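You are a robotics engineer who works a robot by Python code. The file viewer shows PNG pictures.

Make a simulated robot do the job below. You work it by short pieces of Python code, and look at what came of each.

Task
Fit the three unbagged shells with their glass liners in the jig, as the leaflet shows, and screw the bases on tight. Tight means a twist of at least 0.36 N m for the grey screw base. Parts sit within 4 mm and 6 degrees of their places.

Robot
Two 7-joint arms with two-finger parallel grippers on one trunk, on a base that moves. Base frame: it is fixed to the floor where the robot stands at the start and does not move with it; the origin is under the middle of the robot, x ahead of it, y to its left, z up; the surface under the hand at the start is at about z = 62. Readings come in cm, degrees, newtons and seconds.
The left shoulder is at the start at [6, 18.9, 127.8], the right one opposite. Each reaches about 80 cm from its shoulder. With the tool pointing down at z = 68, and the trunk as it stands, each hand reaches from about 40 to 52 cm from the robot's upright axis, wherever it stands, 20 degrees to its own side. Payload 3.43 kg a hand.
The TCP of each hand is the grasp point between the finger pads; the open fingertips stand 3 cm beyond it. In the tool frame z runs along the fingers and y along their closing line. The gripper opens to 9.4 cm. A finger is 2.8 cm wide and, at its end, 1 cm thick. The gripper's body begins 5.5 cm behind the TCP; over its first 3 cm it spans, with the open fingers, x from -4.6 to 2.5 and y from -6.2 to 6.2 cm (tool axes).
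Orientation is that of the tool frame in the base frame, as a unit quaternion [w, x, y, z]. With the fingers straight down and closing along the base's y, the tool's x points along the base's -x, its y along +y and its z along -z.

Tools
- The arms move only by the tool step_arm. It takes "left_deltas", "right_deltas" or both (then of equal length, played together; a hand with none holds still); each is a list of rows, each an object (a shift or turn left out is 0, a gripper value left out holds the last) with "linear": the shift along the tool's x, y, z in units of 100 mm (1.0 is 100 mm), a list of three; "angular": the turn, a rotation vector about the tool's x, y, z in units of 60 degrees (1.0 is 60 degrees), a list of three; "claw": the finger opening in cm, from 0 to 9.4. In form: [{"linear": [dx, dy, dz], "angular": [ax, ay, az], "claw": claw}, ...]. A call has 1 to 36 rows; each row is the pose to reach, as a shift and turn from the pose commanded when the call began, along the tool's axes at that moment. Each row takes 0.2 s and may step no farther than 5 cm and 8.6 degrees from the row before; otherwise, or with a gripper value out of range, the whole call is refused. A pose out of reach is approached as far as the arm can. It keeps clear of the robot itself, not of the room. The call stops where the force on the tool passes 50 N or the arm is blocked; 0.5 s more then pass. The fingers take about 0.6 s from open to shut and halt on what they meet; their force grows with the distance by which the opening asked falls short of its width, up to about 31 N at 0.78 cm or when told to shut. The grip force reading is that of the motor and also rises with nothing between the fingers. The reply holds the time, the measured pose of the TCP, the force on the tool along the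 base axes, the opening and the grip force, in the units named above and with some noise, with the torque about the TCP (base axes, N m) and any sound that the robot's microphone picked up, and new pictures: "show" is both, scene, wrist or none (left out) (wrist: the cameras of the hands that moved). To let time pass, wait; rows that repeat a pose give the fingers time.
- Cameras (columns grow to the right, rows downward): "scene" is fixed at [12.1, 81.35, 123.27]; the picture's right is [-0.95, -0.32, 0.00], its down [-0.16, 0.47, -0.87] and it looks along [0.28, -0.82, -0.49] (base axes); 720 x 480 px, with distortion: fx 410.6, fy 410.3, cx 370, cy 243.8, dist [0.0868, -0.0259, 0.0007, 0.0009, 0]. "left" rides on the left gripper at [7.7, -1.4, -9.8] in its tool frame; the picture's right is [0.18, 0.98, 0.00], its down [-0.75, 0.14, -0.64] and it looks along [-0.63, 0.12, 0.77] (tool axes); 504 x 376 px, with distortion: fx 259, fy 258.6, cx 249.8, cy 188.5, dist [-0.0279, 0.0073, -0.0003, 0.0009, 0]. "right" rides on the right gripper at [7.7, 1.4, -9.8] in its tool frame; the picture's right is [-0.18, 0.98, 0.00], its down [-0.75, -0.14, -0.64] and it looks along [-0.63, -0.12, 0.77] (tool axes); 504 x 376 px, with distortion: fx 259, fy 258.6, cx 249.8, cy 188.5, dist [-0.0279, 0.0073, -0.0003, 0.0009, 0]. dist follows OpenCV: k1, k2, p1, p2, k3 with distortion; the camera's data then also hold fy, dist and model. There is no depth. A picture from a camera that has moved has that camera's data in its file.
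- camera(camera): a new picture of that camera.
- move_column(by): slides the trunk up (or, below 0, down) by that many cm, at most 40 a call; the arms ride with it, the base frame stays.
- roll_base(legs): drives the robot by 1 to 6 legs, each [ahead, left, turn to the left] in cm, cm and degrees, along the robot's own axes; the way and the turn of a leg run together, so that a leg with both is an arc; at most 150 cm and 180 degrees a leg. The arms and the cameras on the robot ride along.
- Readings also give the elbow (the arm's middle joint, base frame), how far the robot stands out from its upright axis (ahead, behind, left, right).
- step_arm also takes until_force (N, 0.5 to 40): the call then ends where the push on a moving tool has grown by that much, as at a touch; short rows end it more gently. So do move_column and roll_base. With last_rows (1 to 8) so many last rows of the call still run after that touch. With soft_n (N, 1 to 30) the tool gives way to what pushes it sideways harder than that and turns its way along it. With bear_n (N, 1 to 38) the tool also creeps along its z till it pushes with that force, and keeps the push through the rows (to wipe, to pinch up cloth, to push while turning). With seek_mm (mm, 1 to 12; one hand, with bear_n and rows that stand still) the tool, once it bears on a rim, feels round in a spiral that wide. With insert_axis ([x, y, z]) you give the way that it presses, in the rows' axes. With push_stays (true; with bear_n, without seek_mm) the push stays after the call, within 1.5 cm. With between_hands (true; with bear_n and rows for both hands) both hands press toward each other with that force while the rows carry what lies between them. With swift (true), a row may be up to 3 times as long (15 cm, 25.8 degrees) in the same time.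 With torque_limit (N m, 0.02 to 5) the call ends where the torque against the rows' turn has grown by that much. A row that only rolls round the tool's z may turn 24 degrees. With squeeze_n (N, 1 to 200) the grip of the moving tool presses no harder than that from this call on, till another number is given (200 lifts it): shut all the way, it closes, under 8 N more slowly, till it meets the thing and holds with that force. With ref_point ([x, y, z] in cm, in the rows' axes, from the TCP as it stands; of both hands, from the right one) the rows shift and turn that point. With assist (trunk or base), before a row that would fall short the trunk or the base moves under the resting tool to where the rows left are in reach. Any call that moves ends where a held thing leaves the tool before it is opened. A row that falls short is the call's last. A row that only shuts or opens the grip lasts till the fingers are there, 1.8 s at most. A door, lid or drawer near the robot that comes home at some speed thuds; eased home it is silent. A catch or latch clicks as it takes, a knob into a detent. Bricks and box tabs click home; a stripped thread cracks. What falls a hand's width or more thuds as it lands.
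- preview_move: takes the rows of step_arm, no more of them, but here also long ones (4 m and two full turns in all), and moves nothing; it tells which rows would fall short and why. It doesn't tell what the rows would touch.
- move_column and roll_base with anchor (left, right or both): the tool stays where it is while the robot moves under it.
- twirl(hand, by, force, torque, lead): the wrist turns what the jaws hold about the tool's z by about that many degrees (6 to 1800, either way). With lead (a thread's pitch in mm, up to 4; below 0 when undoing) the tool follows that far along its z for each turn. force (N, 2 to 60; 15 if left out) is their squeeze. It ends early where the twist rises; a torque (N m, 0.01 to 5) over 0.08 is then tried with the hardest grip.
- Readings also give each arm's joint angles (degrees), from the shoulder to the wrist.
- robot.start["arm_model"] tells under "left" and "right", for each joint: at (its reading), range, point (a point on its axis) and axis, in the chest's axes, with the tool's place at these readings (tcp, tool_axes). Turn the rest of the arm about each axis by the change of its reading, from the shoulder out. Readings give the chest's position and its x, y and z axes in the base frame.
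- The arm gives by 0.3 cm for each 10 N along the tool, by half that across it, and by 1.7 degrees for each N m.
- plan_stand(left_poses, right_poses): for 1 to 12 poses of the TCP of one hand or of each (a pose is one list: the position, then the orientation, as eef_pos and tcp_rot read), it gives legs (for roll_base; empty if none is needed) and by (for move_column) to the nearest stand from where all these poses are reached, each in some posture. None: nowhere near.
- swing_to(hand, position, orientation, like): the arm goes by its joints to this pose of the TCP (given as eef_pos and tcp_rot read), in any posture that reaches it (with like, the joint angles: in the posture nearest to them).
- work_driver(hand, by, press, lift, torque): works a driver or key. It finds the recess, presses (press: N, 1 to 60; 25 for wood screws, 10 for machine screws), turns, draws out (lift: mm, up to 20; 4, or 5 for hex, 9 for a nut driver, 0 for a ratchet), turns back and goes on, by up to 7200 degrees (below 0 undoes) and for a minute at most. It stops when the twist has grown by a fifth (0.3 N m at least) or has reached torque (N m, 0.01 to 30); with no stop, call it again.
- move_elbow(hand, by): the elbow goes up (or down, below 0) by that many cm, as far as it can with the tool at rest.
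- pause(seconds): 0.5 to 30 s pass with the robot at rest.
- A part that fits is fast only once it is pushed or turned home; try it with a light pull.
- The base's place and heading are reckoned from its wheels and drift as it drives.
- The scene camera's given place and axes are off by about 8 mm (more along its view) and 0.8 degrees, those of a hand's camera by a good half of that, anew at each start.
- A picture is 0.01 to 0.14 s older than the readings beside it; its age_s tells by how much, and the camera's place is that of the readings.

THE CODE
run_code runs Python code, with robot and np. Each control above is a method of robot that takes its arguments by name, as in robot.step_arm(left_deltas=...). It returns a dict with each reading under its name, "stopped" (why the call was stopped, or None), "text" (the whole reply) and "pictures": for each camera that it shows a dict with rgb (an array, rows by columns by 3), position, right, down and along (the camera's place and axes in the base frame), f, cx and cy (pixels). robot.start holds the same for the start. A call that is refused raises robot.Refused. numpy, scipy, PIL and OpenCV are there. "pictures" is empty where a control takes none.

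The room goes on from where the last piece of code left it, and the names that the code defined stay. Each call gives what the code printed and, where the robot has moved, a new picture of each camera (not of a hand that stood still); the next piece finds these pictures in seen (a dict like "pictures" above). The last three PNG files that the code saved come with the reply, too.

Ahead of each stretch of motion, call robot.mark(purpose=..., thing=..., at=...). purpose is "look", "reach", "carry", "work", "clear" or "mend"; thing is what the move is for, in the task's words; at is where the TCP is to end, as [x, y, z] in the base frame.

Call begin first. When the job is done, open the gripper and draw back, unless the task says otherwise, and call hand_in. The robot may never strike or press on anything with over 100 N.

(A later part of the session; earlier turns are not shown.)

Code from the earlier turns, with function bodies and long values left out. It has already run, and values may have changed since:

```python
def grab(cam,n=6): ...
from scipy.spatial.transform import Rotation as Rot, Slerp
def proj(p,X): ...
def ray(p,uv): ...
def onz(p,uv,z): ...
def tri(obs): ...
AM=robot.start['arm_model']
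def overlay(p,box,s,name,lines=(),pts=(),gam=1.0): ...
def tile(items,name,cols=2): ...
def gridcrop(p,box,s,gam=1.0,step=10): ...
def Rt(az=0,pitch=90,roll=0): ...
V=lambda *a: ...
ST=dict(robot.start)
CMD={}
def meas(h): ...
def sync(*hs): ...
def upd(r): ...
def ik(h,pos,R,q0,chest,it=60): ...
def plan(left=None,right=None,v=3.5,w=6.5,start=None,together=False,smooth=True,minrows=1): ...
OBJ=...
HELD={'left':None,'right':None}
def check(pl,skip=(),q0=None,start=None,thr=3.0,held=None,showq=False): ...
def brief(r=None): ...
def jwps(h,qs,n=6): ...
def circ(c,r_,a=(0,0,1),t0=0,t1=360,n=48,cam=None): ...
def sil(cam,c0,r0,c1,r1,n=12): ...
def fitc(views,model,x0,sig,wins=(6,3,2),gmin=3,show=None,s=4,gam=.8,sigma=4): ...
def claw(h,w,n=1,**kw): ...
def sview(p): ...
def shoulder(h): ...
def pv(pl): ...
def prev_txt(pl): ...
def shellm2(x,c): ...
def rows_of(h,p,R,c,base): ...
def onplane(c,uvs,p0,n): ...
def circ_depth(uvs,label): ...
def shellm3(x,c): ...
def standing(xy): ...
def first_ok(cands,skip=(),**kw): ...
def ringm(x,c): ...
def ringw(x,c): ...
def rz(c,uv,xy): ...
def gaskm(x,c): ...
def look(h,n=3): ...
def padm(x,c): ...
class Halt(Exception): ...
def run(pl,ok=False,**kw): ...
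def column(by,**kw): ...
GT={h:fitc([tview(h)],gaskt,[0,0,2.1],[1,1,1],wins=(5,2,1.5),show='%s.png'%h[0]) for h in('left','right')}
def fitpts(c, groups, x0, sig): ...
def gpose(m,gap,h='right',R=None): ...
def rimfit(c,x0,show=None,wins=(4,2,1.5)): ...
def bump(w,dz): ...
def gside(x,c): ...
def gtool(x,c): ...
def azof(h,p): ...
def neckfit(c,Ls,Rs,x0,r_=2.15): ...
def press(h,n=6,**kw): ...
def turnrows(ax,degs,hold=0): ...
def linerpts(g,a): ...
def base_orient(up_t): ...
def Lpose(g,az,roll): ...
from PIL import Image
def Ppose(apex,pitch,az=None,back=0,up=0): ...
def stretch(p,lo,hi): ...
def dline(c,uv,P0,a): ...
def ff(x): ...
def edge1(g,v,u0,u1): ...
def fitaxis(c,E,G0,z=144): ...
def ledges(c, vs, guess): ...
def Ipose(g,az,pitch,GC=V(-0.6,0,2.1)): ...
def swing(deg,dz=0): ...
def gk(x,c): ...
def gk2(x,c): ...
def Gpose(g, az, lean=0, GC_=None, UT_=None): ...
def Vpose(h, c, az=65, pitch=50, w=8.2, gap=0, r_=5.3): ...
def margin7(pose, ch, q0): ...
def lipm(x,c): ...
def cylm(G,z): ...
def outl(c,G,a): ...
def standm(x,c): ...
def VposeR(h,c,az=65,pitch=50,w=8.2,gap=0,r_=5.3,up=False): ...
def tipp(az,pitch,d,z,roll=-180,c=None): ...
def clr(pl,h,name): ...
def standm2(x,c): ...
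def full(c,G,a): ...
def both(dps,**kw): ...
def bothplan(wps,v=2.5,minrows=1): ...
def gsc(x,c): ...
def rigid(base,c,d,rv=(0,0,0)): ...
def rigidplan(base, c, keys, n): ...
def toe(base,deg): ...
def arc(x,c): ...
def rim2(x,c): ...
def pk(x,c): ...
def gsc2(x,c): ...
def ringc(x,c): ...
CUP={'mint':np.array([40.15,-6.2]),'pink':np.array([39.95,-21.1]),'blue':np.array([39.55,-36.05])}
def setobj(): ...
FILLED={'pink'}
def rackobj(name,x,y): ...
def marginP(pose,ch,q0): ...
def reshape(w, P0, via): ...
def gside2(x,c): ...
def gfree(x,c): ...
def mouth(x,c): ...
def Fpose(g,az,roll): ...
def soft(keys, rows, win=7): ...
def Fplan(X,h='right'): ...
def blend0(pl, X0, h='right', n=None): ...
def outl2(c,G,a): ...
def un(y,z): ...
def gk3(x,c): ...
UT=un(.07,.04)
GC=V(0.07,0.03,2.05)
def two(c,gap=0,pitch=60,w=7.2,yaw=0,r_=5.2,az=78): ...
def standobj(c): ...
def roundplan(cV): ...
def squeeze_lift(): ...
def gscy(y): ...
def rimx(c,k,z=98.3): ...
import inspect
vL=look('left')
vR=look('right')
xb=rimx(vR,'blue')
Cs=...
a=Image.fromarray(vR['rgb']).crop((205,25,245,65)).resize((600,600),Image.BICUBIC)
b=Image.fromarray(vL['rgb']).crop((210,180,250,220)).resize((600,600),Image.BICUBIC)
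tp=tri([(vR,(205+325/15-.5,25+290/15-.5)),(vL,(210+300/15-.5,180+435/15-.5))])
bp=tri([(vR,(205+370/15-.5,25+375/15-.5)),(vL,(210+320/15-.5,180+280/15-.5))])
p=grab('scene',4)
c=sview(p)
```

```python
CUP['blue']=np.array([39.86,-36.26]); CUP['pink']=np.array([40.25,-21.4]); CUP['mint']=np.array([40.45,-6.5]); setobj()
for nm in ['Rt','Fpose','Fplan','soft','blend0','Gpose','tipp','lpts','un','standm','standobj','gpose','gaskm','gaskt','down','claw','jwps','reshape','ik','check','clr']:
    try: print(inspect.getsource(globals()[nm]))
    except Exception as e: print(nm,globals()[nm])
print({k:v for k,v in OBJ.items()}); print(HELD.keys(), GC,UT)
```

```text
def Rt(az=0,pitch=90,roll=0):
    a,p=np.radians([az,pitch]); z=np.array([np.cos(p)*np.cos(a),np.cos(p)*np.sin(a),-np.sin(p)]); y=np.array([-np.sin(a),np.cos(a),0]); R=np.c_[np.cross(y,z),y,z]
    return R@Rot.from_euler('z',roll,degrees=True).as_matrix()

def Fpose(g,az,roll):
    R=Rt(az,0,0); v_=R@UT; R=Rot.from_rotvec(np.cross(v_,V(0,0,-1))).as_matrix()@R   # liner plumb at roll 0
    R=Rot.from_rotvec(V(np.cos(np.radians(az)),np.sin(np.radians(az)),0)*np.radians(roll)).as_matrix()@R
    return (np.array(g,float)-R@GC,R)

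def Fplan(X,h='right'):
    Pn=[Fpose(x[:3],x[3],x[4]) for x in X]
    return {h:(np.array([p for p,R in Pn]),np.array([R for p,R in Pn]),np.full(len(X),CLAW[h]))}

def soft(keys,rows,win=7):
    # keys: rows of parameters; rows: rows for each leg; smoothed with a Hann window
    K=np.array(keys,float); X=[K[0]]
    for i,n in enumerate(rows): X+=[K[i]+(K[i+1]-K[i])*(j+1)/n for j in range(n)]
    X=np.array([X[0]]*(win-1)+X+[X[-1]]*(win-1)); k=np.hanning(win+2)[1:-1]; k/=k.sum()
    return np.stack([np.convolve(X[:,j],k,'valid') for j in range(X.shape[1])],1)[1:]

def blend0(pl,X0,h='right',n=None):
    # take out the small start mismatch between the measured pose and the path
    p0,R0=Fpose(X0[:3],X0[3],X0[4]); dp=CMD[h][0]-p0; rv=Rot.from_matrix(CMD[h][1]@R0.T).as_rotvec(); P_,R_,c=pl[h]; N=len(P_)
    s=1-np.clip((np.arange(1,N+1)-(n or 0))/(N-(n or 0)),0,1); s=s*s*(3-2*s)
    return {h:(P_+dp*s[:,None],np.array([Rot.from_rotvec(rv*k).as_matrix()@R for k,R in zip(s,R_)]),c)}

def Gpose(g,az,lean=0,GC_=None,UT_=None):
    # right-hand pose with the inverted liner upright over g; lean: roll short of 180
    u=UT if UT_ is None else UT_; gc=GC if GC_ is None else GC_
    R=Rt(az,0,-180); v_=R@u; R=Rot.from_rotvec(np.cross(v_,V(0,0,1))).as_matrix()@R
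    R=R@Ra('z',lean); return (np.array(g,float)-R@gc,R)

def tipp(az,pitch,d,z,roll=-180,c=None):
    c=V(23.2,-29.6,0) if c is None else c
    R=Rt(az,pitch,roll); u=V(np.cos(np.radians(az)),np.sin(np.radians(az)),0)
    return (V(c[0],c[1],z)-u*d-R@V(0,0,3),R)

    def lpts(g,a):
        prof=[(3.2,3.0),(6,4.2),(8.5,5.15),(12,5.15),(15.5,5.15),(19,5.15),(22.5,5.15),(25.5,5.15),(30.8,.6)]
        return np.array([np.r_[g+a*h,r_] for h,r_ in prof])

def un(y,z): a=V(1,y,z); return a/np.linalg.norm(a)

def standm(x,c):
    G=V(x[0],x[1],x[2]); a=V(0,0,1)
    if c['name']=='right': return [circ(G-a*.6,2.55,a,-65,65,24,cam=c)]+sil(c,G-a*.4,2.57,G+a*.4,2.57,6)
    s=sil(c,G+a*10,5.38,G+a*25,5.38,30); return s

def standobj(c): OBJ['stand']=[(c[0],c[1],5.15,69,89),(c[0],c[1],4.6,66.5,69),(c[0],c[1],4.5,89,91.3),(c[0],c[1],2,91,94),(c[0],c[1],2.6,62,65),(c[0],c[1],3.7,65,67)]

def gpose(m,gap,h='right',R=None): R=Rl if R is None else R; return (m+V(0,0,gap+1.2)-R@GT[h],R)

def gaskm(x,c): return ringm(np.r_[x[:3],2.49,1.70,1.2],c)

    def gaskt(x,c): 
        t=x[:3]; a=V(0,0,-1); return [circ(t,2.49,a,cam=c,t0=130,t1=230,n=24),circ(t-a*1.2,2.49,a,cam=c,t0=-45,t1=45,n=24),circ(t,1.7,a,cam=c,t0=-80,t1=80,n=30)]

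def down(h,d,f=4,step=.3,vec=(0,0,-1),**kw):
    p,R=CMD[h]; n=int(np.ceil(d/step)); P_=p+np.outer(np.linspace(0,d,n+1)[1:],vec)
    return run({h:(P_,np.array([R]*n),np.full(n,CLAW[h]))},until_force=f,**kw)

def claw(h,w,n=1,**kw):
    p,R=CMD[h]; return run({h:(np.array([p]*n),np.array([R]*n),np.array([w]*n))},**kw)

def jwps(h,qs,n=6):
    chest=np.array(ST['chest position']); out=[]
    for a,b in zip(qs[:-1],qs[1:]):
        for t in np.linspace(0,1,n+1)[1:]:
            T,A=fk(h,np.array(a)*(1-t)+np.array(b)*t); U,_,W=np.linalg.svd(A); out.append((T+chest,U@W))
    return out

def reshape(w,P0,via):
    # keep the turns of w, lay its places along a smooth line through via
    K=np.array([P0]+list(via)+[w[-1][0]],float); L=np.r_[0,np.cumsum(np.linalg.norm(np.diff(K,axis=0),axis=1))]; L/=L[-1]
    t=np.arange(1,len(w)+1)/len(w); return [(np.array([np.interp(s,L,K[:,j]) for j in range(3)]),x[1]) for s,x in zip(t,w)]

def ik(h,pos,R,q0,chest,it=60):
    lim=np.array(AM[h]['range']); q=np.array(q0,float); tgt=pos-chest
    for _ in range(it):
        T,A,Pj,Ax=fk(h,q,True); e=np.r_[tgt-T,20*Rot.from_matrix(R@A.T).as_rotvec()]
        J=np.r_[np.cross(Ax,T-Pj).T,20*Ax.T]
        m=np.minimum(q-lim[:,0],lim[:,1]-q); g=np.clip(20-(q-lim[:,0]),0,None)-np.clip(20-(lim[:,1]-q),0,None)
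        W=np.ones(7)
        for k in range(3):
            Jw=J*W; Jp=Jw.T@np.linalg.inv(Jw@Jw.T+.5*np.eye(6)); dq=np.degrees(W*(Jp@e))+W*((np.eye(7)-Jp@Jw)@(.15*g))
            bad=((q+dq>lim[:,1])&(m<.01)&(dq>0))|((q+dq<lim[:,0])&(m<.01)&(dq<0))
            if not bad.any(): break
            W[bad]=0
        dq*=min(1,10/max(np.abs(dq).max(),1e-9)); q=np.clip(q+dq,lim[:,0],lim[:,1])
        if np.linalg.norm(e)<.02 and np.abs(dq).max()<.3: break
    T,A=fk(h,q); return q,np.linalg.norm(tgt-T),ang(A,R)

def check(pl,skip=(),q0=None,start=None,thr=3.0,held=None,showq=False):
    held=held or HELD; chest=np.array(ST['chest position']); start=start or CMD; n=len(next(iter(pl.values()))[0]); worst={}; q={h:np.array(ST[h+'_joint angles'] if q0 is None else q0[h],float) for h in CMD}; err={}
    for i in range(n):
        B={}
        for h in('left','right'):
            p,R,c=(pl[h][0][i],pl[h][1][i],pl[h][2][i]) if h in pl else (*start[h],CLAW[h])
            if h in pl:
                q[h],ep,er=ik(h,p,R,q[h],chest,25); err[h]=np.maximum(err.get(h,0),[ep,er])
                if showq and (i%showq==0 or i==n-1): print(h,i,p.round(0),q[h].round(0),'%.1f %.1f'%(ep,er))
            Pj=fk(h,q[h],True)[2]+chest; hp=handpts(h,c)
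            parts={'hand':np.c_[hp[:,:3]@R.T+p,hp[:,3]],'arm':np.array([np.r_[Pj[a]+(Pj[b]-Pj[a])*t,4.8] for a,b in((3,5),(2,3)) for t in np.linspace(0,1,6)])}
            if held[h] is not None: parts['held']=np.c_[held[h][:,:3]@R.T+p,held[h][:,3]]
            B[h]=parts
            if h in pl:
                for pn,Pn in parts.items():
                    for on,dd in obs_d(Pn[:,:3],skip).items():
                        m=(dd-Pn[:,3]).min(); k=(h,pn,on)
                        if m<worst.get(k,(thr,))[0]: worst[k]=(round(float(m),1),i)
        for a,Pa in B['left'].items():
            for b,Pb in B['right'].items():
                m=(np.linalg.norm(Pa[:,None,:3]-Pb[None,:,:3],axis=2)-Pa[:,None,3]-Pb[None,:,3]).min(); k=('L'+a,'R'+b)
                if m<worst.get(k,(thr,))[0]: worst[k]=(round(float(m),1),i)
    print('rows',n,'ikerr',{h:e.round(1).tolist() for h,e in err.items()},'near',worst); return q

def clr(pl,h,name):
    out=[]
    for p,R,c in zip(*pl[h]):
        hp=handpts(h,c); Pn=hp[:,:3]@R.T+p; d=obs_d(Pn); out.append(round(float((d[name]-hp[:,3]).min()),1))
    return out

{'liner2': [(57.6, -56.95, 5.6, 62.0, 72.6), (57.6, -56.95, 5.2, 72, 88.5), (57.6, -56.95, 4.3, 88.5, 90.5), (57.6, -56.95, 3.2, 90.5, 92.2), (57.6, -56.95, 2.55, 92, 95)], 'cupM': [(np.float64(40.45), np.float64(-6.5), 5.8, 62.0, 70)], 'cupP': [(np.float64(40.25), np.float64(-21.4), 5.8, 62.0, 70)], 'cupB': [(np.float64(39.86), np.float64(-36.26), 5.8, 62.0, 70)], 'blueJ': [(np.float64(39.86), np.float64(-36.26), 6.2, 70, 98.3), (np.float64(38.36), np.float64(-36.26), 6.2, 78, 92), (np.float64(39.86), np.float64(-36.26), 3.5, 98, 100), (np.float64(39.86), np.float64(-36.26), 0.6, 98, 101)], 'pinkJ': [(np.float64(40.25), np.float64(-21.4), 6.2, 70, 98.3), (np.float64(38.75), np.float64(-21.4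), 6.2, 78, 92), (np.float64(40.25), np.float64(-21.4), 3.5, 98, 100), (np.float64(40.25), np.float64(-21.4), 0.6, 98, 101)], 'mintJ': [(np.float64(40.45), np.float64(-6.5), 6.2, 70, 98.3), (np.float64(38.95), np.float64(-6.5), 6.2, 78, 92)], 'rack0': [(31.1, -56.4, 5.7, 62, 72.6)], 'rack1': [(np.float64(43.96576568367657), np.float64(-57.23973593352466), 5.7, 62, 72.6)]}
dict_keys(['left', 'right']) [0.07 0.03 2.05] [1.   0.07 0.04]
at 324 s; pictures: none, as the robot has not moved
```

```python
print(shoulder('right'), ST['chest position'], GT)
def simpath(h,wps,q0,chest,n=6,show=True):
    q=np.array(q0,float); out=[]; prev=None; lim=np.array(AM[h]['range'])
    for name,(p,R) in wps:
        if prev is not None:
            sl=Slerp([0,1],Rot.from_matrix([prev[1],R]))
            for t in np.linspace(0,1,n+1)[1:-1]: q,_,_=ik(h,prev[0]*(1-t)+p*t,sl(t).as_matrix(),q,chest,25)
        q,ep,er=ik(h,p,R,q,chest); prev=(p,R); out.append(q.copy())
        if show: print('  %-8s'%name,q.round(0),'%.1f %.1f'%(ep,er))
    return out
UT0=UT.copy(); UT=V(1,0,0); GC=V(-.25,0,2.05)
g2=V(26.1,-18.55,62.7); MF=V(57.6,-57.2,94.55)
def pickpose(g,az,pitch,zt=2.2,tz=62.1,cl=.25):
    R=Rt(az,pitch,0); z=tz+cl-(R@V(1.4,0,3))[2]; u=V(np.cos(np.radians(az)),np.sin(np.radians(az)),0)
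    # place so that the gasket's centre is zt along the fingers
    d=(zt-R[2,2]*(g[2]-z))/(R[:,2]@u); return (V(g[0],g[1],z)-u*d,R)
for cz in(100,104.4,110,116):
    ch=V(-24.45,-19.5,cz); print(cz)
    pk=pickpose(g2,10,15); gt=pk[1].T@(g2-pk[0])
    Rs_=Rt(-14,15,0)
    w=[('pick',pk),('up',(V(22,-35,85),Rt(0,15,0))),('mid',(V(28,-52,99),Rt(-14,15,0))),('snap',(MF+V(0,0,.3)-Rs_@gt,Rs_)),('level',Fpose(MF,-14,0)),('lift',Fpose(MF+V(-1,0,11),-14,0)),('back',Fpose((24,-37.5,103),-12,0)),('f55',Fpose((23.3,-33,102),-12,-55)),('f120',Fpose((22.3,-30.5,100),-12,-120)),('f180',Fpose((21.5,-28.5,98),-12,-180))]
    simpath('right',w,[8,25,-5,106,-144,-57,72],ch)
print(gt)
```

```text
[ -2.72 -45.67 104.44] [-8.56, -26.97, 104.36] {'left': array([-0.05, -0.01,  2.12]), 'right': array([-0.16, -0.01,  1.95])}
100
  pick     [-34.  66.  48.  72.  24. -80.   3.] 0.0 0.0
  up       [ -9.  17.  52. 117.   9. -82.   1.] 0.0 0.0
  mid      [ 18.   5.  31. 117.  -6. -48.   3.] 0.0 0.0
  snap     [14. 66.  3. 43. -0. -7.  0.] 0.0 0.0
  level    [ 14.  70.   9.  43.  -0. -31.   0.] 0.0 0.0
  lift     [ 14.  56.   8.  50.  -1. -24.   1.] 0.0 0.0
  back     [-15.  -6.  38. 130.  28. -74.  -8.] 0.0 0.0
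  f55      [-26.   1.  33. 132.  39. -79. -64.] 0.0 0.0
  f120     [ -33.    6.   32.  132.   45.  -83. -127.] 0.0 0.0
  f180     [ -38.   33.    5.  147.   50.  -96. -172.] 1.1 4.9
104.4
  pick     [-34.  76.  45.  63.  24. -79.   2.] 0.0 0.0
  up       [ -9.  26.  56. 110.   8. -87.   2.] 0.0 0.0
  mid      [ 18.  10.  36. 114.  -5. -56.   2.] 0.0 0.0
  snap     [ 14.  70.   5.  41.  -0. -11.   0.] 0.0 0.0
  level    [ 14.  76.   9.  39.   0. -33.   0.] 0.0 0.0
  lift     [ 14.  58.  11.  49.  -1. -29.   1.] 0.0 0.0
  back     [-15.  -1.  47. 125.  27. -82.  -4.] 0.0 0.0
  f55      [-26.   6.  42. 126.  38. -85. -59.] 0.0 0.0
  f120     [ -33.   15.   37.  128.   45.  -89. -121.] 0.0 0.0
  f180     [ -39.   43.   -0.  147.   51.  -96. -172.] 0.1 0.4
110
  pick     [-34.  91.  40.  51.  24. -77.   1.] 0.0 0.0
  up       [ -9.  38.  59.  99.   8. -91.   2.] 0.0 0.0
  mid      [ 18.  17.  43. 109.  -5. -64.   1.] 0.0 0.0
  snap     [ 14.  77.   6.  36.  -0. -14.   0.] 0.0 0.0
  level    [ 14.  88.   7.  29.   0. -33.   0.] 0.0 0.0
  lift     [ 14.  64.  15.  45.  -0. -33.   0.] 0.0 0.0
  back     [-15.   7.  57. 116.  27. -90.  -0.] 0.0 0.0
  f55      [-26.  14.  52. 117.  38. -92. -54.] 0.0 0.0
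  f120     [ -33.   23.   45.  119.   45.  -95. -115.] 0.0 0.0
  f180     [ -39.   35.   34.  123.   51.  -97. -171.] 0.0 0.0
116
  pick     [-34. 110.  29.  36.  25. -71.  -2.] 0.0 0.0
  up       [ -9.  51.  61.  86.   9. -92.   3.] 0.0 0.0
  mid      [ 18.  27.  49. 100.  -4. -71.   0.] 0.0 0.0
  snap     [ 14.  90.   2.  27.  -0. -14.   0.] 0.0 0.0
  level    [ 14. 113. -13.  17.   0. -27.   0.] 0.7 0.2
  lift     [ 14. 120. -26.   2.  -2.  -7.   2.] 1.7 1.1
  back     [-24. 147. -26.   2.  48. -96. -40.] 16.8 48.7
  f55      [ -33.  145.  -26.    2.   59.  -99. -104.] 16.0 46.1
  f120     [ -38.  146.  -26.    2.   62. -101. -170.] 15.3 43.8
  f180     [ -19.  155.  -26.    2.   19.  -91. -172.] 16.2 55.2
[1.25 0.   2.2 ]
at 324 s; pictures: none, as the robot has not moved
```

```python
robot.mark(purpose='clear',thing='second glass liner in the blue shell',at=[38.4,-42.4,107.5])
column(6.6)
robot.mark(purpose='reach',thing='third red gasket',at=[24.0,-18.9,64.6])
r=upd(robot.roll_base(legs=[[-15.6,7.0,0]])); sync(); brief(); print(r['text'][-330:])
```

```text
t 324.9 stopped None
  left [ 38.25 -29.93 107.73] dcmd [0. 0. 0.] 0.0deg F [0.0, 0.2, 0.5] T [-0.01, 0.03, 0.01] w 7.17 0.0 q [-17, 28, -8, 105, 37, 45, -85]
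  right [ 38.21 -42.33 107.69] dcmd [0. 0. 0.] 0.0deg F [0.8, 0.3, 0.6] T [-0.02, -0.02, -0.01] w 7.19 0.0 q [9, 25, -4, 106, -144, -57, -108]
  > stops so far: 1
t 326.5 stopped None
  left [ 23.01 -22.61 107.78] dcmd [0. 0. 0.] 0.0deg F [0.5, 0.0, -0.2] T [0.02, 0.04, 0.01] w 7.17 0.1 q [-17, 28, -8, 105, 37, 45, -84]
  right [ 23.01 -34.84 107.66] dcmd [0. 0. 0.] 0.0deg F [0.7, 0.6, 0.6] T [0.0, 0.02, 0.04] w 7.19 0.1 q [9, 25, -4, 106, -144, -57, -108]
  > stops so far: 1
.0, -143.8, -57.0, -107.9]
right_elbow: [-2.99, -41.16, 139.01]
trunk travel left (down, up): [-68.2, 30.8]
robot x, y, heading: [-24.37, -19.52, -0.3]
stands out: [52.7, 25.9, 26.9, 31.0]
chest position: [-23.88, -19.81, 110.94]
chest axes: [[1.0, -0.0055, -0.0037], [0.0055, 1.0, 0.0014], [0.0037, -0.0014, 1.0]]
stops so far: 1
at 327 s; pictures: scene, right, left
```

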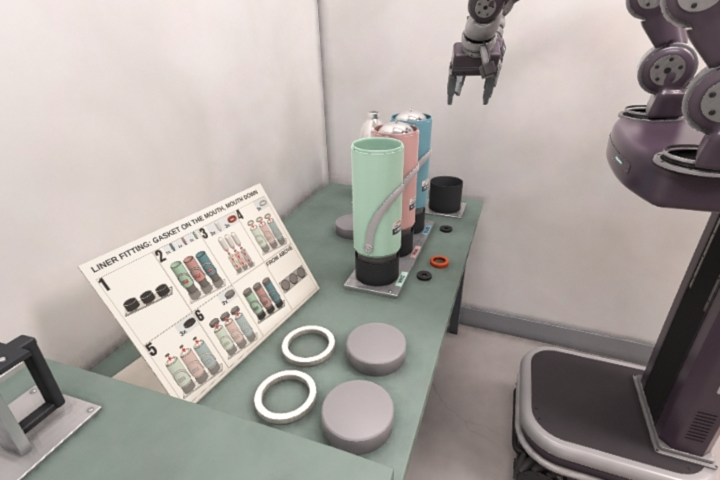

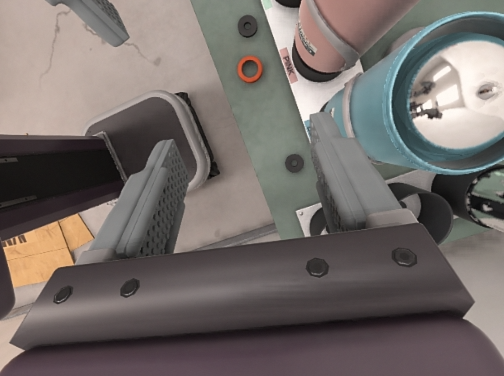

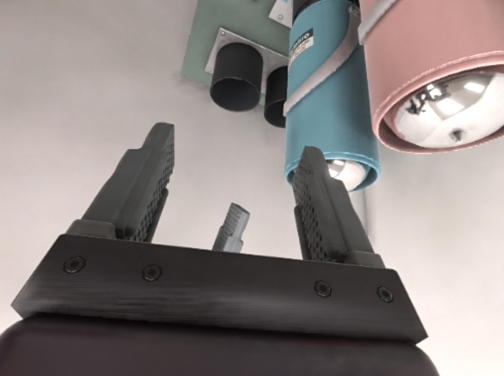

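```python
vR=look('right'); vL=look('left')
xb=fitc([vR],lambda x,c:[circ(V(x[0],x[1],98.1),5.47,n=80)],CUP['blue'].copy(),np.array([1,1.]),wins=(5,3,1.5))
g0=onz(vR,(250.5,69),63.0); print(g0)
xg=fitc([vR],lambda x,c:ringm(np.r_[x[:2],63.3,2.5,1.7,1.2],c),g0[:2],np.array([1,1.]),wins=(3,2,1.5),show='a.png')
print('pads',onz(vR,(247,26),62.9),onz(vR,(295,163),62.9))
print('edge',onz(vR,(196,5),62.1),onz(vR,(245,147),62.1),onz(vR,(274,228),62.1))
```

```text
fit [ 39.79 -36.16] n 30 med 0.43 px
[ 25.82 -18.26  63.  ]
fit [ 25.65 -18.06] n 84 med 0.24 px
pads [ 28.24 -10.31  62.9 ] [ 27.56 -39.8   62.9 ]
edge [20.15 -1.94 62.1 ] [ 18.68 -32.59  62.1 ] [ 17.97 -52.25  62.1 ]
at 327 s; pictures: a.png
```

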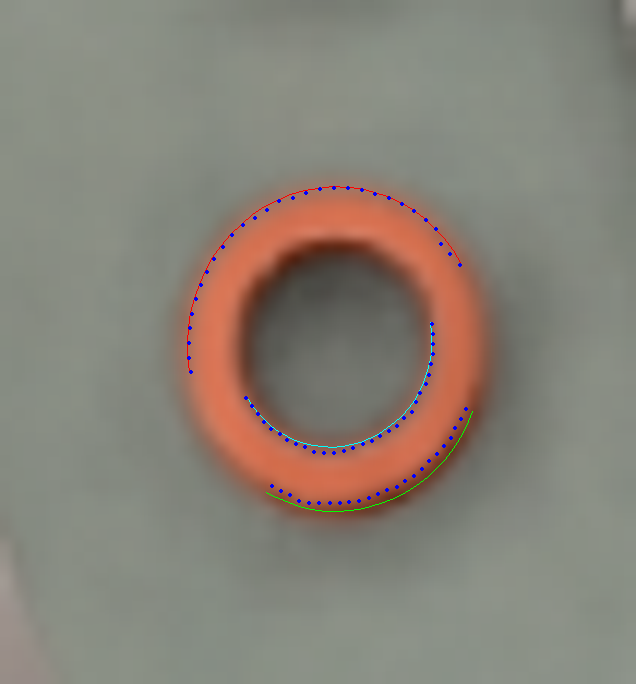

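```python
g2=V(25.7,-18.1,62.7); ch=np.array(ST['chest position'])
pk=pickpose(g2,10,18)
pre=(V(20.3,-20.0,71.5),Rt(10,40,0))
qk,_,_=ik('right',*pk,[-34,91,40,51,24,-77,1],ch); qp,e1,e2=ik('right',*pre,qk,ch); print(pk[0],qk.round(0),qp.round(0),e1,e2)
w=jwps('right',[np.array(ST['right_joint angles']),qp],10)
print([x[0].round(0).tolist() for x in w])
w[-1]=pre
w=reshape(w,CMD['right'][0],[V(20,-36,100),V(19,-30,85)])
PARK=VposeR('left',V(20.5,-28.5,112),az=68,pitch=52,gap=8,w=7.2,r_=5.1); print(PARK[0])
pl=plan(right=w,left=[PARK],v=4,w=7.8)
check(pl,showq=4); print(prev_txt(pl))
```

```text
[ 24.03 -18.39  64.61] [-36.  90.  40.  52.  26. -74.   1.] [-35.  57.  48.  82.  22. -57.   4.] 4.099235499526191e-07 2.3190688452711356e-06
[[25.0, -28.0, 106.0], [26.0, -22.0, 104.0], [27.0, -18.0, 103.0], [29.0, -15.0, 100.0], [29.0, -12.0, 96.0], [30.0, -11.0, 92.0], [29.0, -11.0, 87.0], [27.0, -13.0, 81.0], [24.0, -16.0, 76.0], [20.0, -20.0, 72.0]]
[ 18.07 -14.48 113.48]
left 0 [ 23. -23. 108.] [-17.  29.  -7. 104.  37.  45. -84.] 0.0 0.0
right 0 [ 23. -35. 107.] [  10.   26.   -4.  106. -142.  -57. -108.] 0.0 0.0
left 4 [ 22. -21. 109.] [-16.  26.  -7. 107.  39.  45. -86.] 0.0 0.0
right 4 [ 21. -36. 102.] [  18.   31.    2.  111. -125.  -61. -107.] 0.0 0.0
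left 8 [ 22. -20. 109.] [-14.  23.  -6. 109.  40.  45. -87.] 0.0 0.0
right 8 [ 20. -35.  98.] [  22.   39.    7.  113. -111.  -65.  -99.] 0.0 0.0
left 12 [ 21. -19. 110.] [-13.  21.  -6. 112.  42.  45. -89.] 0.0 0.0
right 12 [ 20. -33.  93.] [ 21.  47.  11. 114. -97. -67. -88.] 0.0 0.0
left 16 [ 20. -18. 111.] [-11.  18.  -6. 114.  44.  45. -90.] 0.0 0.0
right 16 [ 19. -31.  88.] [ 19.  55.  15. 115. -80. -71. -76.] 0.0 0.0
left 20 [ 20. -17. 112.] [ -9.  16.  -6. 116.  45.  46. -92.] 0.0 0.0
right 20 [ 19. -29.  83.] [ 12.  62.  18. 116. -59. -77. -61.] 0.0 0.0
left 24 [ 19. -16. 112.] [ -7.  14.  -6. 118.  46.  46. -93.] 0.0 0.0
right 24 [ 20. -26.  79.] [ -4.  67.  19. 116. -31. -82. -36.] 0.0 0.0
left 28 [ 18. -15. 113.] [ -5.  11.  -6. 120.  48.  47. -95.] 0.0 0.0
right 28 [ 20. -22.  74.] [-24.  72.  17. 112.   1. -75.  -5.] 0.0 0.0
left 31 [ 18. -14. 113.] [ -4.  10.  -6. 121.  48.  48. -95.] 0.0 0.0
right 31 [ 20. -20.  72.] [-35.  76.  13. 106.  21. -64.   7.] 0.0 0.0
rows 32 ikerr {'left': [0.0, 0.0], 'right': [0.0, 0.0]} near {('Lhand', 'Rarm'): (2.1, 30)}
every row is in reach
at 327 s; pictures: scene
```

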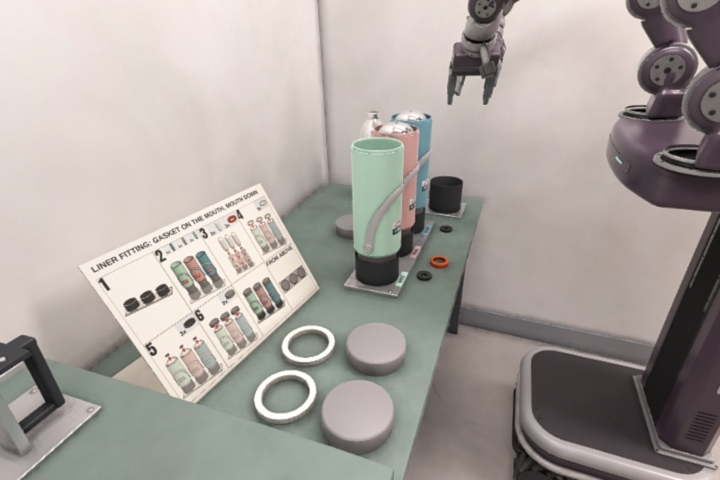

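```python
PARK=VposeR('left',V(20.5,-28.5,112),az=68,pitch=52,gap=13,w=7.2,r_=5.1)
pl=plan(right=w,left=[PARK],v=4,w=7.8)
check(pl); t=prev_txt(pl); print(t)
assert 'every row' in t
run(pl)
vR=look('right')
xg=fitc([vR],lambda x,c:ringm(np.r_[x[:3],2.5,1.7,1.2],c),np.r_[g2[:2],63.3],np.array([1,1.,.15]),wins=(8,4,2),show='a.png')
```

```text
rows 32 ikerr {'left': [0.0, 0.0], 'right': [0.0, 0.0]} near {}
every row is in reach
t 334.1 stopped None
  left [ 17.8   -9.28 113.36] dcmd [-0.27  0.2  -0.12] 0.3deg F [-0.6, 0.4, -0.6] T [0.0, 0.02, -0.02] w 7.17 0.1 q [6, 10, -6, 121, 47, 54, -103]
  right [ 20.16 -20.03  71.5 ] dcmd [-0.14 -0.03  0.  ] 0.4deg F [0.3, 0.6, 0.3] T [-0.01, -0.01, 0.0] w 7.19 0.0 q [-34, 73, 18, 103, 20, -63, 6]
  > left joints allow a turn about the tool's z of: [70.0, -270.0]
  > right joints allow a turn about the tool's z of: [160.0, -170.0]
  > stops so far: 1
fit [ 25.82 -18.34  63.06] n 83 med 0.14 px
at 334 s; pictures: scene, right, left, a.png
```

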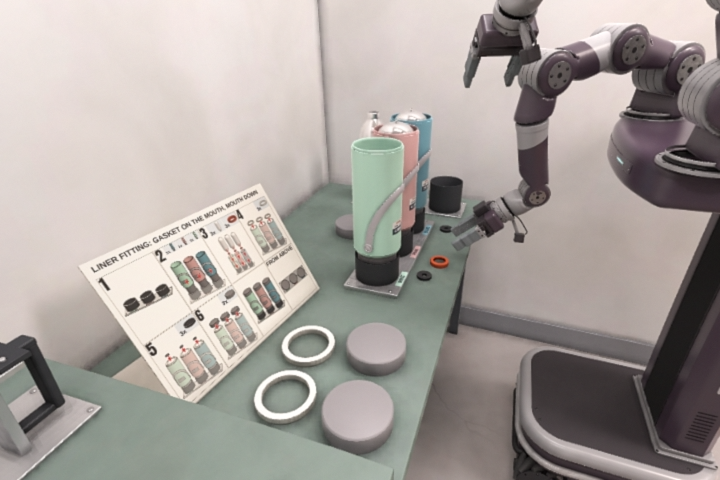

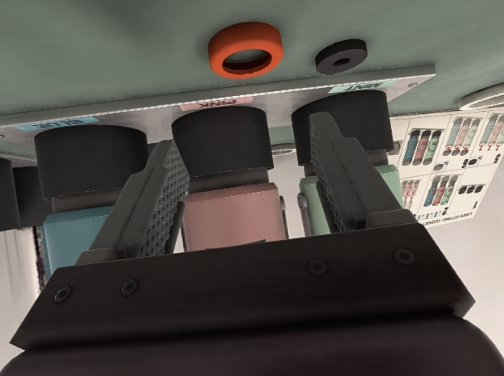

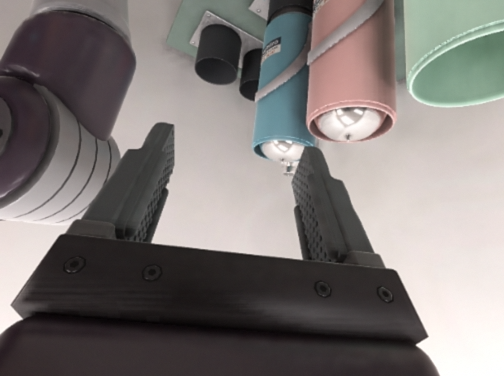

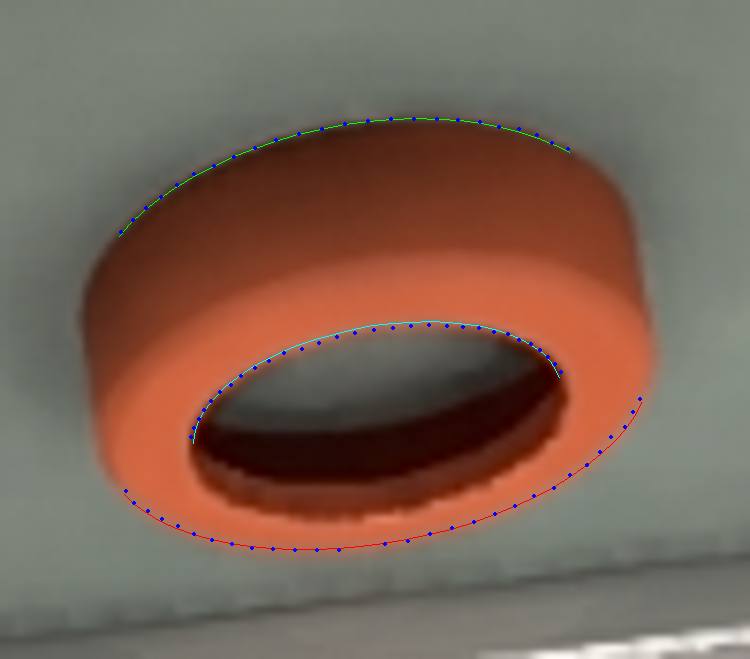

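```python
g2=V(25.82,-18.34,62.5); pk=pickpose(g2,10,20,zt=2.15,tz=61.95,cl=.25); print(pk[0],pk[1].T@(g2-pk[0]))
pl=plan(right=[(pk[0]+V(-.6,-.1,2.2),Rt(10,23,0),6.8),(pk[0],pk[1],6.6)],v=2.5,w=5)
check(pl,showq=3); t=prev_txt(pl); print(t); assert 'every row' in t
run(pl)
claw('right',0,1)
print(meas('right')[1].T@(g2-meas('right')[0]))
```

```text
[ 24.3  -18.61  64.54] [ 1.39 -0.    2.15]
right 0 [ 21. -20.  71.] [-34.  75.  18. 101.  21. -65.   6.] 0.0 0.0
right 3 [ 23. -19.  67.] [-35.  91.  16.  83.  24. -76.   5.] 0.0 0.0
right 5 [ 24. -19.  65.] [-35. 100.  14.  74.  24. -77.   3.] 0.0 0.0
rows 6 ikerr {'right': [0.0, 0.0]} near {('right', 'hand', 'table'): (0.3, 5), ('right', 'arm', 'chest'): (0.3, 5)}
every row is in reach
t 335.6 stopped None
  left [ 17.8   -9.28 113.37] dcmd [0.   0.   0.01] 0.2deg F [-0.7, 0.0, -0.4] T [-0.01, 0.04, -0.01] w 7.17 0.0 q [6, 10, -6, 121, 47, 54, -103]
  right [ 24.26 -18.61  64.63] dcmd [-0.04 -0.    0.09] 0.3deg F [0.3, -0.2, -0.5] T [0.02, 0.03, 0.01] w 6.68 0.1 q [-35, 99, 14, 74, 24, -77, 3]
  > right joints allow a turn about the tool's z of: [170.0, -170.0]
  > stops so far: 1
t 336.6 stopped None
  left [ 17.8   -9.28 113.37] dcmd [0.   0.   0.01] 0.2deg F [0.6, -0.7, 0.3] T [0.0, -0.02, -0.01] w 7.17 0.0 q [6, 10, -6, 121, 47, 54, -103]
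  right [ 24.21 -18.52  64.5 ] dcmd [-0.05  0.09 -0.13] 0.1deg F [-0.3, 0.4, 0.1] T [0.0, 0.01, 0.0] w 4.97 31.3 q [-35, 99, 14, 74, 24, -76, 3]
  > left_mean force: [-0.2, -0.28, 0.05]
  > right_mean force: [-0.02, 0.03, 0.21]
  > right joints allow a turn about the tool's z of: [170.0, -170.0]
  > stops so far: 1
[ 1.32 -0.09  2.21]
at 337 s; pictures: scene, right
```

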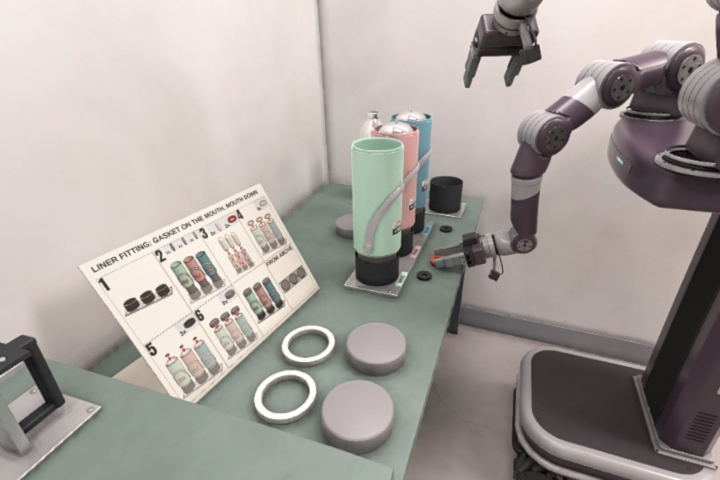

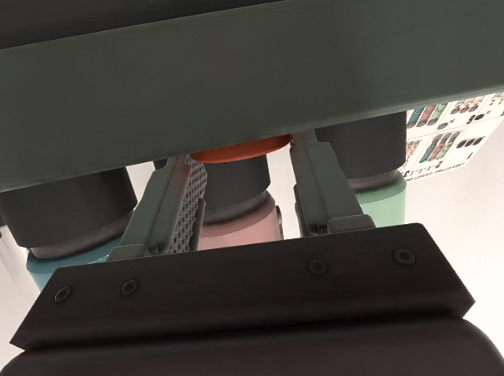

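```python
p,R=meas('right'); GCt=V(1.32,0,2.2); UPt=R.T@V(0,0,1); print(UPt)
Rs_=Rt(-14,20,0); MF=V(57.6,-57.15,94.55)
def snappose(m,gap): return (m+V(0,0,gap+.6)-Rs_@GCt,Rs_)
robot.mark(purpose='carry',thing='third red gasket to the last liner\'s mouth',at=snappose(MF,-.9)[0].round(1).tolist())
w=[(p+V(-.5,0,2.5),R),(V(22.5,-23,74),Rt(8,20,0)),(V(22,-37,88),Rt(0,20,0)),(V(29,-50,98),Rt(-12,20,0)),(V(46,-54.5,100.3),Rs_),snappose(MF,1.2)]
pl=plan(right=w,v=4.5,w=6.5)
check(pl,showq=4); t=prev_txt(pl); print(t); assert 'every row' in t
run(pl)
```

```text
[-0.94 -0.   -0.35]
right 0 [ 24. -19.  66.] [-36.  96.  15.  77.  25. -78.   4.] 0.0 0.0
right 4 [ 22. -27.  79.] [-23.  69.  25. 109.  16. -92.   7.] 0.0 0.0
right 8 [ 22. -40.  90.] [  2.  47.  25. 129.   0. -91.   0.] 0.0 0.0
right 12 [ 30. -51.  98.] [ 16.  37.  12. 123.  -3. -62.   1.] 0.0 0.0
right 16 [ 47. -55. 100.] [ 14.  57.  -2.  86.  -0. -31.   0.] 0.0 0.0
right 19 [ 56. -57.  98.] [14. 81. -9. 46.  0. -9. -0.] 0.0 0.0
rows 20 ikerr {'right': [0.0, 0.0]} near {('right', 'hand', 'table'): (1.7, 0), ('right', 'arm', 'chest'): (0.7, 0), ('right', 'hand', 'liner2'): (1.1, 19)}
every row is in reach
t 341.9 stopped None
  left [ 17.92  -9.49 113.47] dcmd [ 0.12 -0.21  0.11] 0.3deg F [-0.7, -0.1, 1.1] T [-0.03, 0.0, -0.01] w 7.17 0.1 q [6, 9, -6, 121, 47, 54, -103]
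  right [ 56.06 -56.96  98.32] dcmd [ 0.03 -0.2  -0.02] 0.3deg F [0.2, 1.0, 0.7] T [0.02, -0.01, -0.01] w 4.97 30.8 q [14, 82, -11, 48, -1, -9, 1]
  > right joints allow a turn about the tool's z of: [180.0, -170.0]
  > stops so far: 1
at 342 s; pictures: scene, right
```

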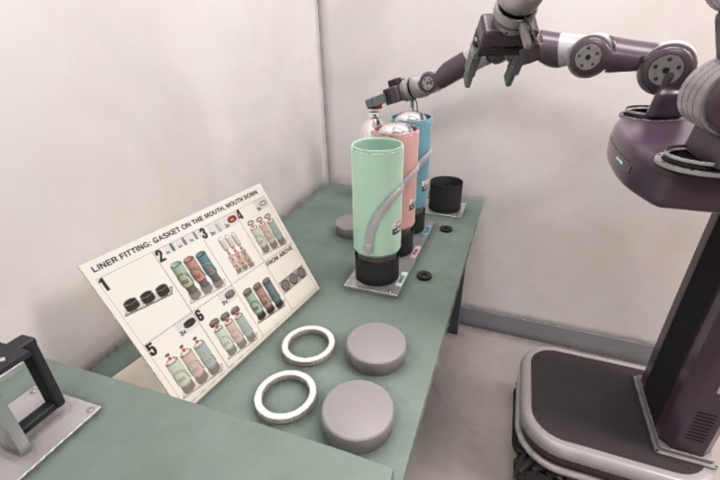

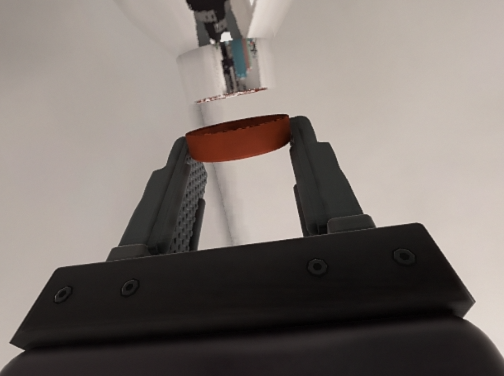

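```python
vR=look('right',6); p=grab('scene',8); cS=sview(p)
print(vR['position'])
Image.fromarray(vR['rgb']).crop((160,10,320,175)).resize((960,990),Image.BICUBIC).save('a.png')
Image.fromarray(cS['rgb']).crop((355,90,395,130)).resize((960,960),Image.BICUBIC).save('b.png')
```

```text
[ 45.38 -52.69  94.65]
at 342 s; pictures: a.png, b.png
```

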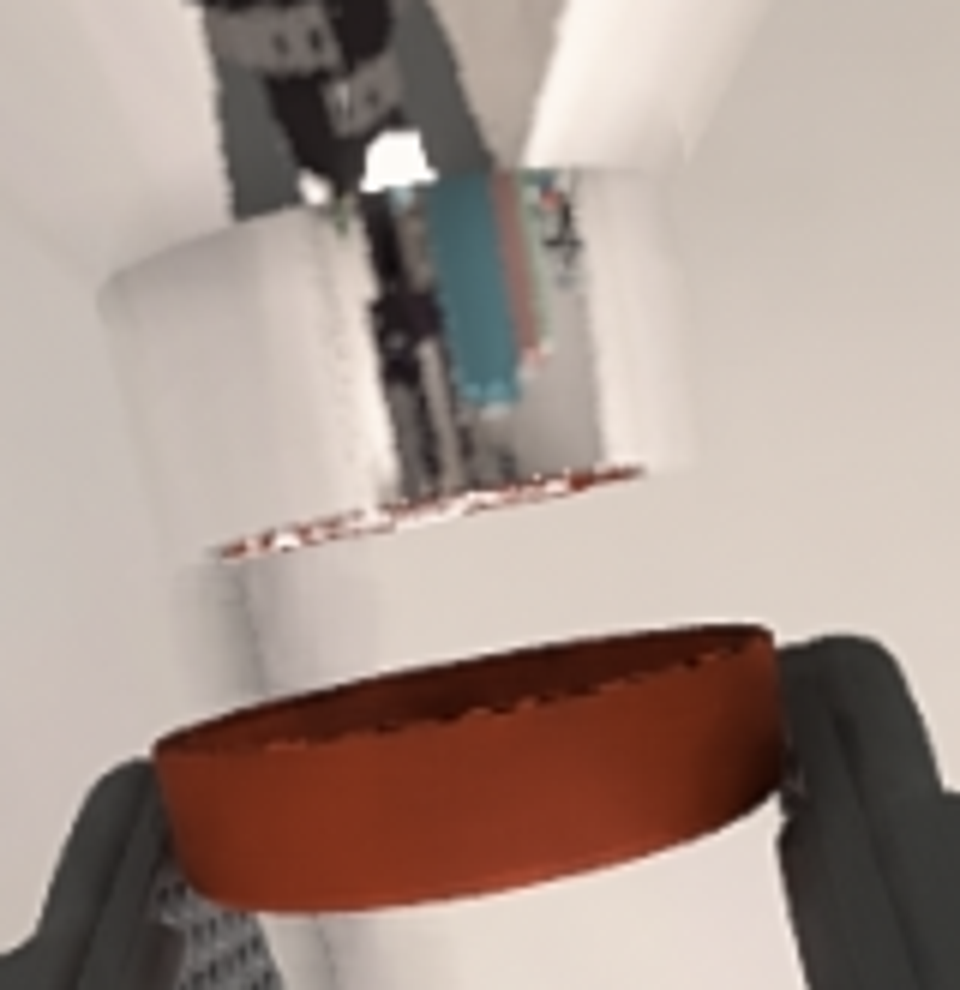

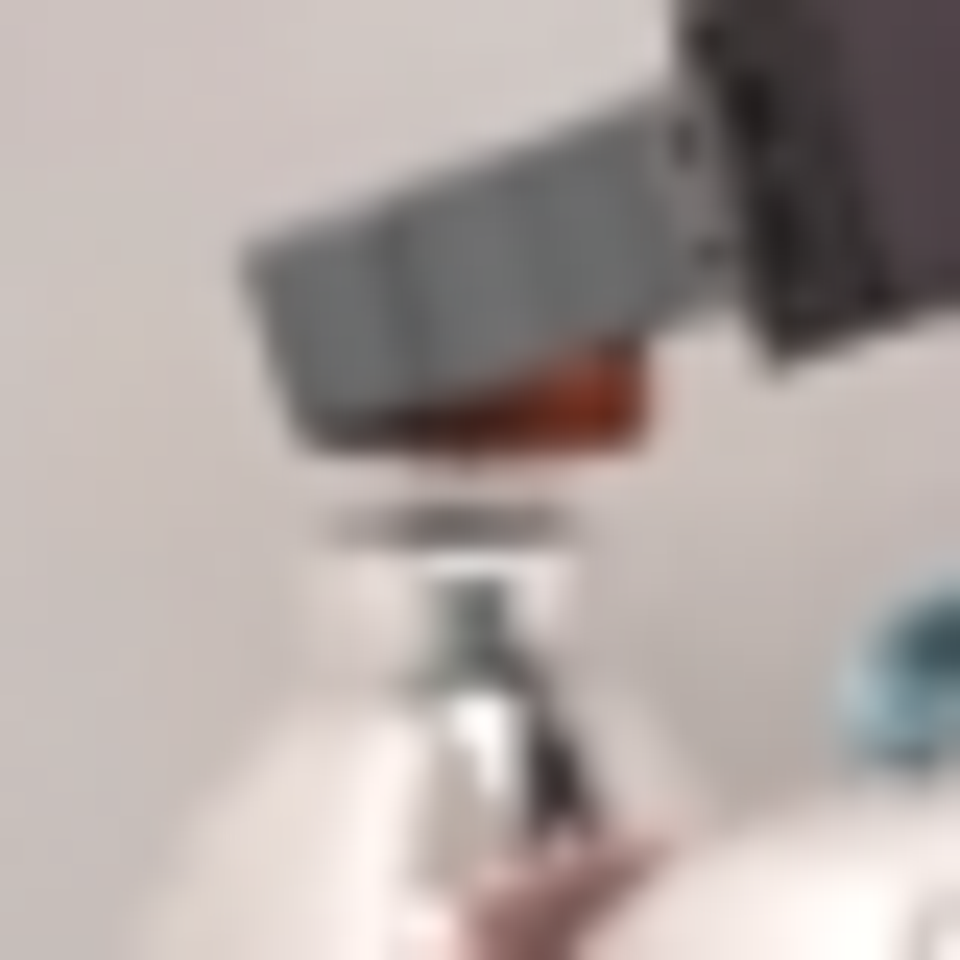

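```python
p,R=meas('right'); G=p+R@GCt
xg=fitc([vR],lambda x,c:sil(c,x[:3]+V(0,0,.4),2.5,x[:3]-V(0,0,.4),2.5,6)+[circ(x[:3]-V(0,0,.6),2.5,cam=c,t0=110,t1=250,n=24),circ(x[:3]+V(0,0,.6),2.5,cam=c,t0=-70,t1=70,n=24)],G,np.array([.5,.5,.5]),wins=(4,2,1.5),show='b.png'); print('G nominal',G)
cs=stretch(vR,165,225)
gridcrop(cs,(165,25,290,115),8).save('a.png')
```

```text
fit [ 57.47 -57.32  96.36] n 38 med 0.10 px
G nominal [ 57.63 -57.34  96.33]
at 342 s; pictures: b.png, a.png
```

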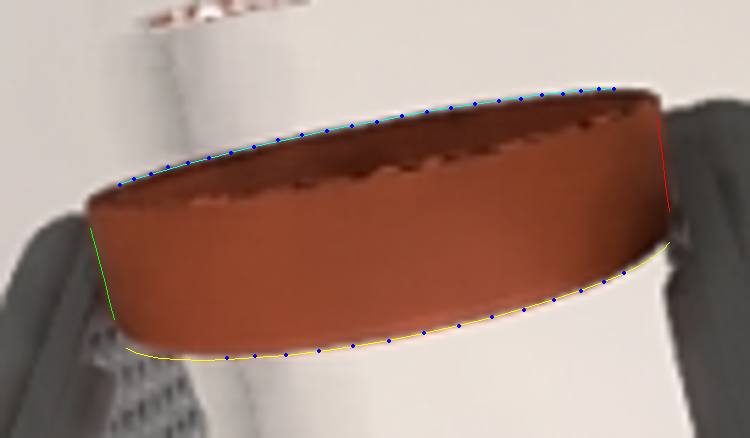

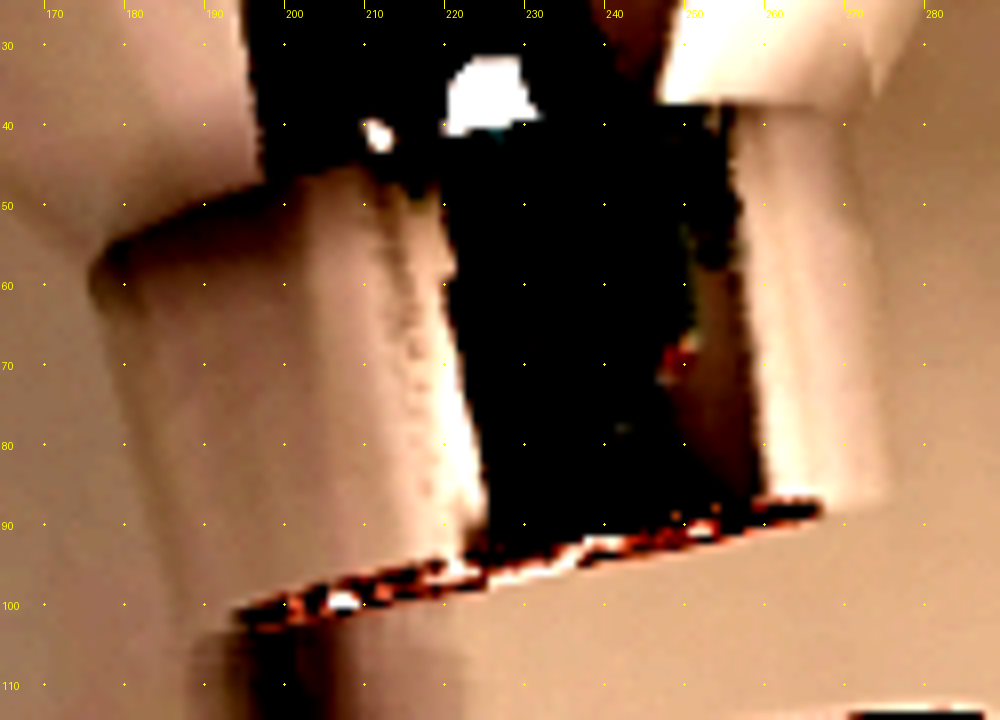

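```python
Ls=[(175.6,60),(178.0,70),(180.6,80),(183.2,90),(185.6,99)]; Rs=[(271.8,50),(273.2,60),(274.3,70),(275.3,80),(275.8,86)]
for r_ in(2.1,2.15,2.2): print(r_,neckfit(vR,Ls,Rs,np.array([57.6,-57.2]),r_)[0])
# gasket width in the same picture
print('gasket',neckfit(vR,[(160+154/6-.5,10+752/6-.5),(160+170/6-.5,10+830/6-.5)],[(160+774/6-.5,10+640/6-.5),(160+782/6-.5,10+720/6-.5)],xg[:2],2.5))
# scene: mouth's dark middle and the gasket's right edge
def sx(uv,y): d=ray(cS,uv)[0]; o=cS['position']; return o+d*(y-o[1])/d[1]
print('scene mouth',sx((355+450/24-.5,90+525/24-.5),-57.3),'gasket right edge',sx((355+652/24-.5,90+400/24-.5),-57.3))
pr=cS['rgb'].astype(float).mean(2); print(pr[110:114,366:382].round(0))
print((cS['rgb'][105:109,378:386].astype(float)[...,1]).round(0))
```

```text
2.1 [ 57.33 -57.21]
2.15 [ 57.61 -57.32]
2.2 [ 57.9  -57.42]
gasket (array([ 57.38, -57.27]), array([-0.02,  0.02,  0.01, -0.01]))
scene mouth [ 57.62 -57.3   94.6 ] gasket right edge [ 54.64 -57.3   96.46]
[[192. 193. 194. 193. 189. 182. 170. 166. 165. 169. 171. 170. 182. 192. 194. 193.]
 [191. 190. 183. 170. 161. 143. 121. 109. 112. 121. 128. 132. 156. 179. 188. 190.]
 [192. 191. 182. 167. 160. 143. 123. 120. 121. 129. 134. 146. 161. 174. 184. 188.]
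 [192. 196. 201. 204. 212. 204. 200. 213. 214. 211. 212. 216. 204. 184. 185. 188.]]
[[ 76.  71.  59.  82. 163. 192. 194. 192.]
 [ 53.  52.  49.  78. 159. 190. 192. 192.]
 [ 44.  46.  46.  83. 162. 190. 192. 192.]
 [ 76.  84.  92. 127. 180. 192. 192. 191.]]
at 342 s; pictures: none, as the robot has not moved
```

```python
robot.mark(purpose='work',thing='third red gasket onto the liner\'s mouth',at=[56.3,-57.0,96.1])
p,R=CMD['right']; print(p, meas('right')[0]); 
dz=[.3,.6,.8,1.0,1.2,1.4,1.6,1.8,2.0,2.2,2.4,2.55]; sh=V(.22,-.05,0)
P_=np.array([p+sh*min(1,(i+1)/2)-V(0,0,z) for i,z in enumerate(dz)])
r=run({'right':(P_,np.array([R]*len(dz)),np.full(len(dz),0.))},until_force=5)
print(p-meas('right')[0])
```

```text
[ 56.06 -56.96  98.32] [ 56.06 -56.96  98.32]
t 344.4 stopped stopped in row 10 (right hand): the force on the tool changed by as much as was asked; the commanded pose now lies on the row's line, as far along as the tool got
  left [ 17.91  -9.5  113.47] dcmd [ 0.11 -0.22  0.11] 0.3deg F [0.1, 0.2, 0.2] T [-0.03, -0.01, 0.03] w 7.17 0.1 q [6, 9, -6, 121, 47, 54, -103]
  right [ 56.39 -57.09  96.84] dcmd [ 0.11 -0.08  1.07] 0.4deg F [0.3, -0.6, 0.1] T [0.0, 0.01, -0.02] w 4.97 31.0 q [14, 84, -11, 45, -1, -9, 1]
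  > right joints allow a turn about the tool's z of: [170.0, -170.0]
  > stops so far: 1
  > stopped in row 10 (right hand): the force on the tool changed by as much as was asked; the commanded pose now lies on the row's line, as far along as the tool got
[-0.33  0.13  1.48]
at 344 s; pictures: scene, right
```

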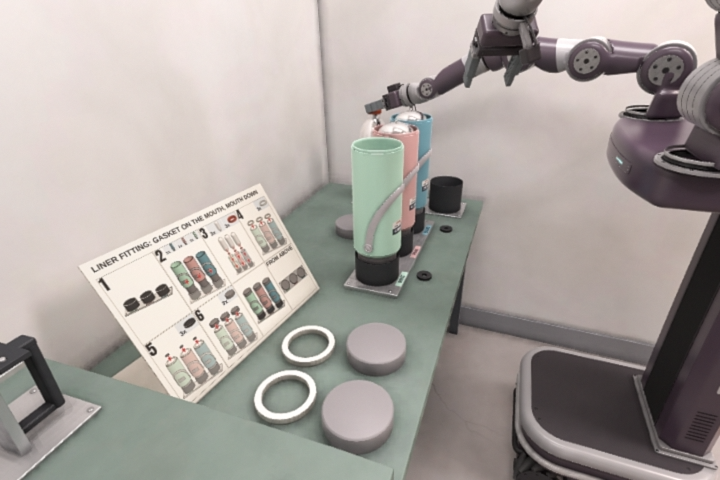

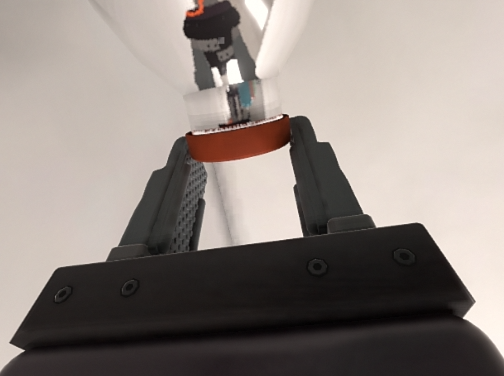

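```python
sync('right'); vR=look('right',6); p=grab('scene',8); cS=sview(p); print(vR['position'],meas('right')[0])
a=gridcrop(vR,(170,75,300,170),8); a.save('a.png')
gridcrop(stretch(vR,165,225),(170,75,300,170),8).save('b.png')
Image.fromarray(cS['rgb']).crop((355,90,395,130)).resize((720,720),Image.BICUBIC).save('c.png')
```

```text
[ 45.74 -52.82  93.09] [ 56.39 -57.09  96.84]
at 344 s; pictures: a.png, b.png, c.png
```

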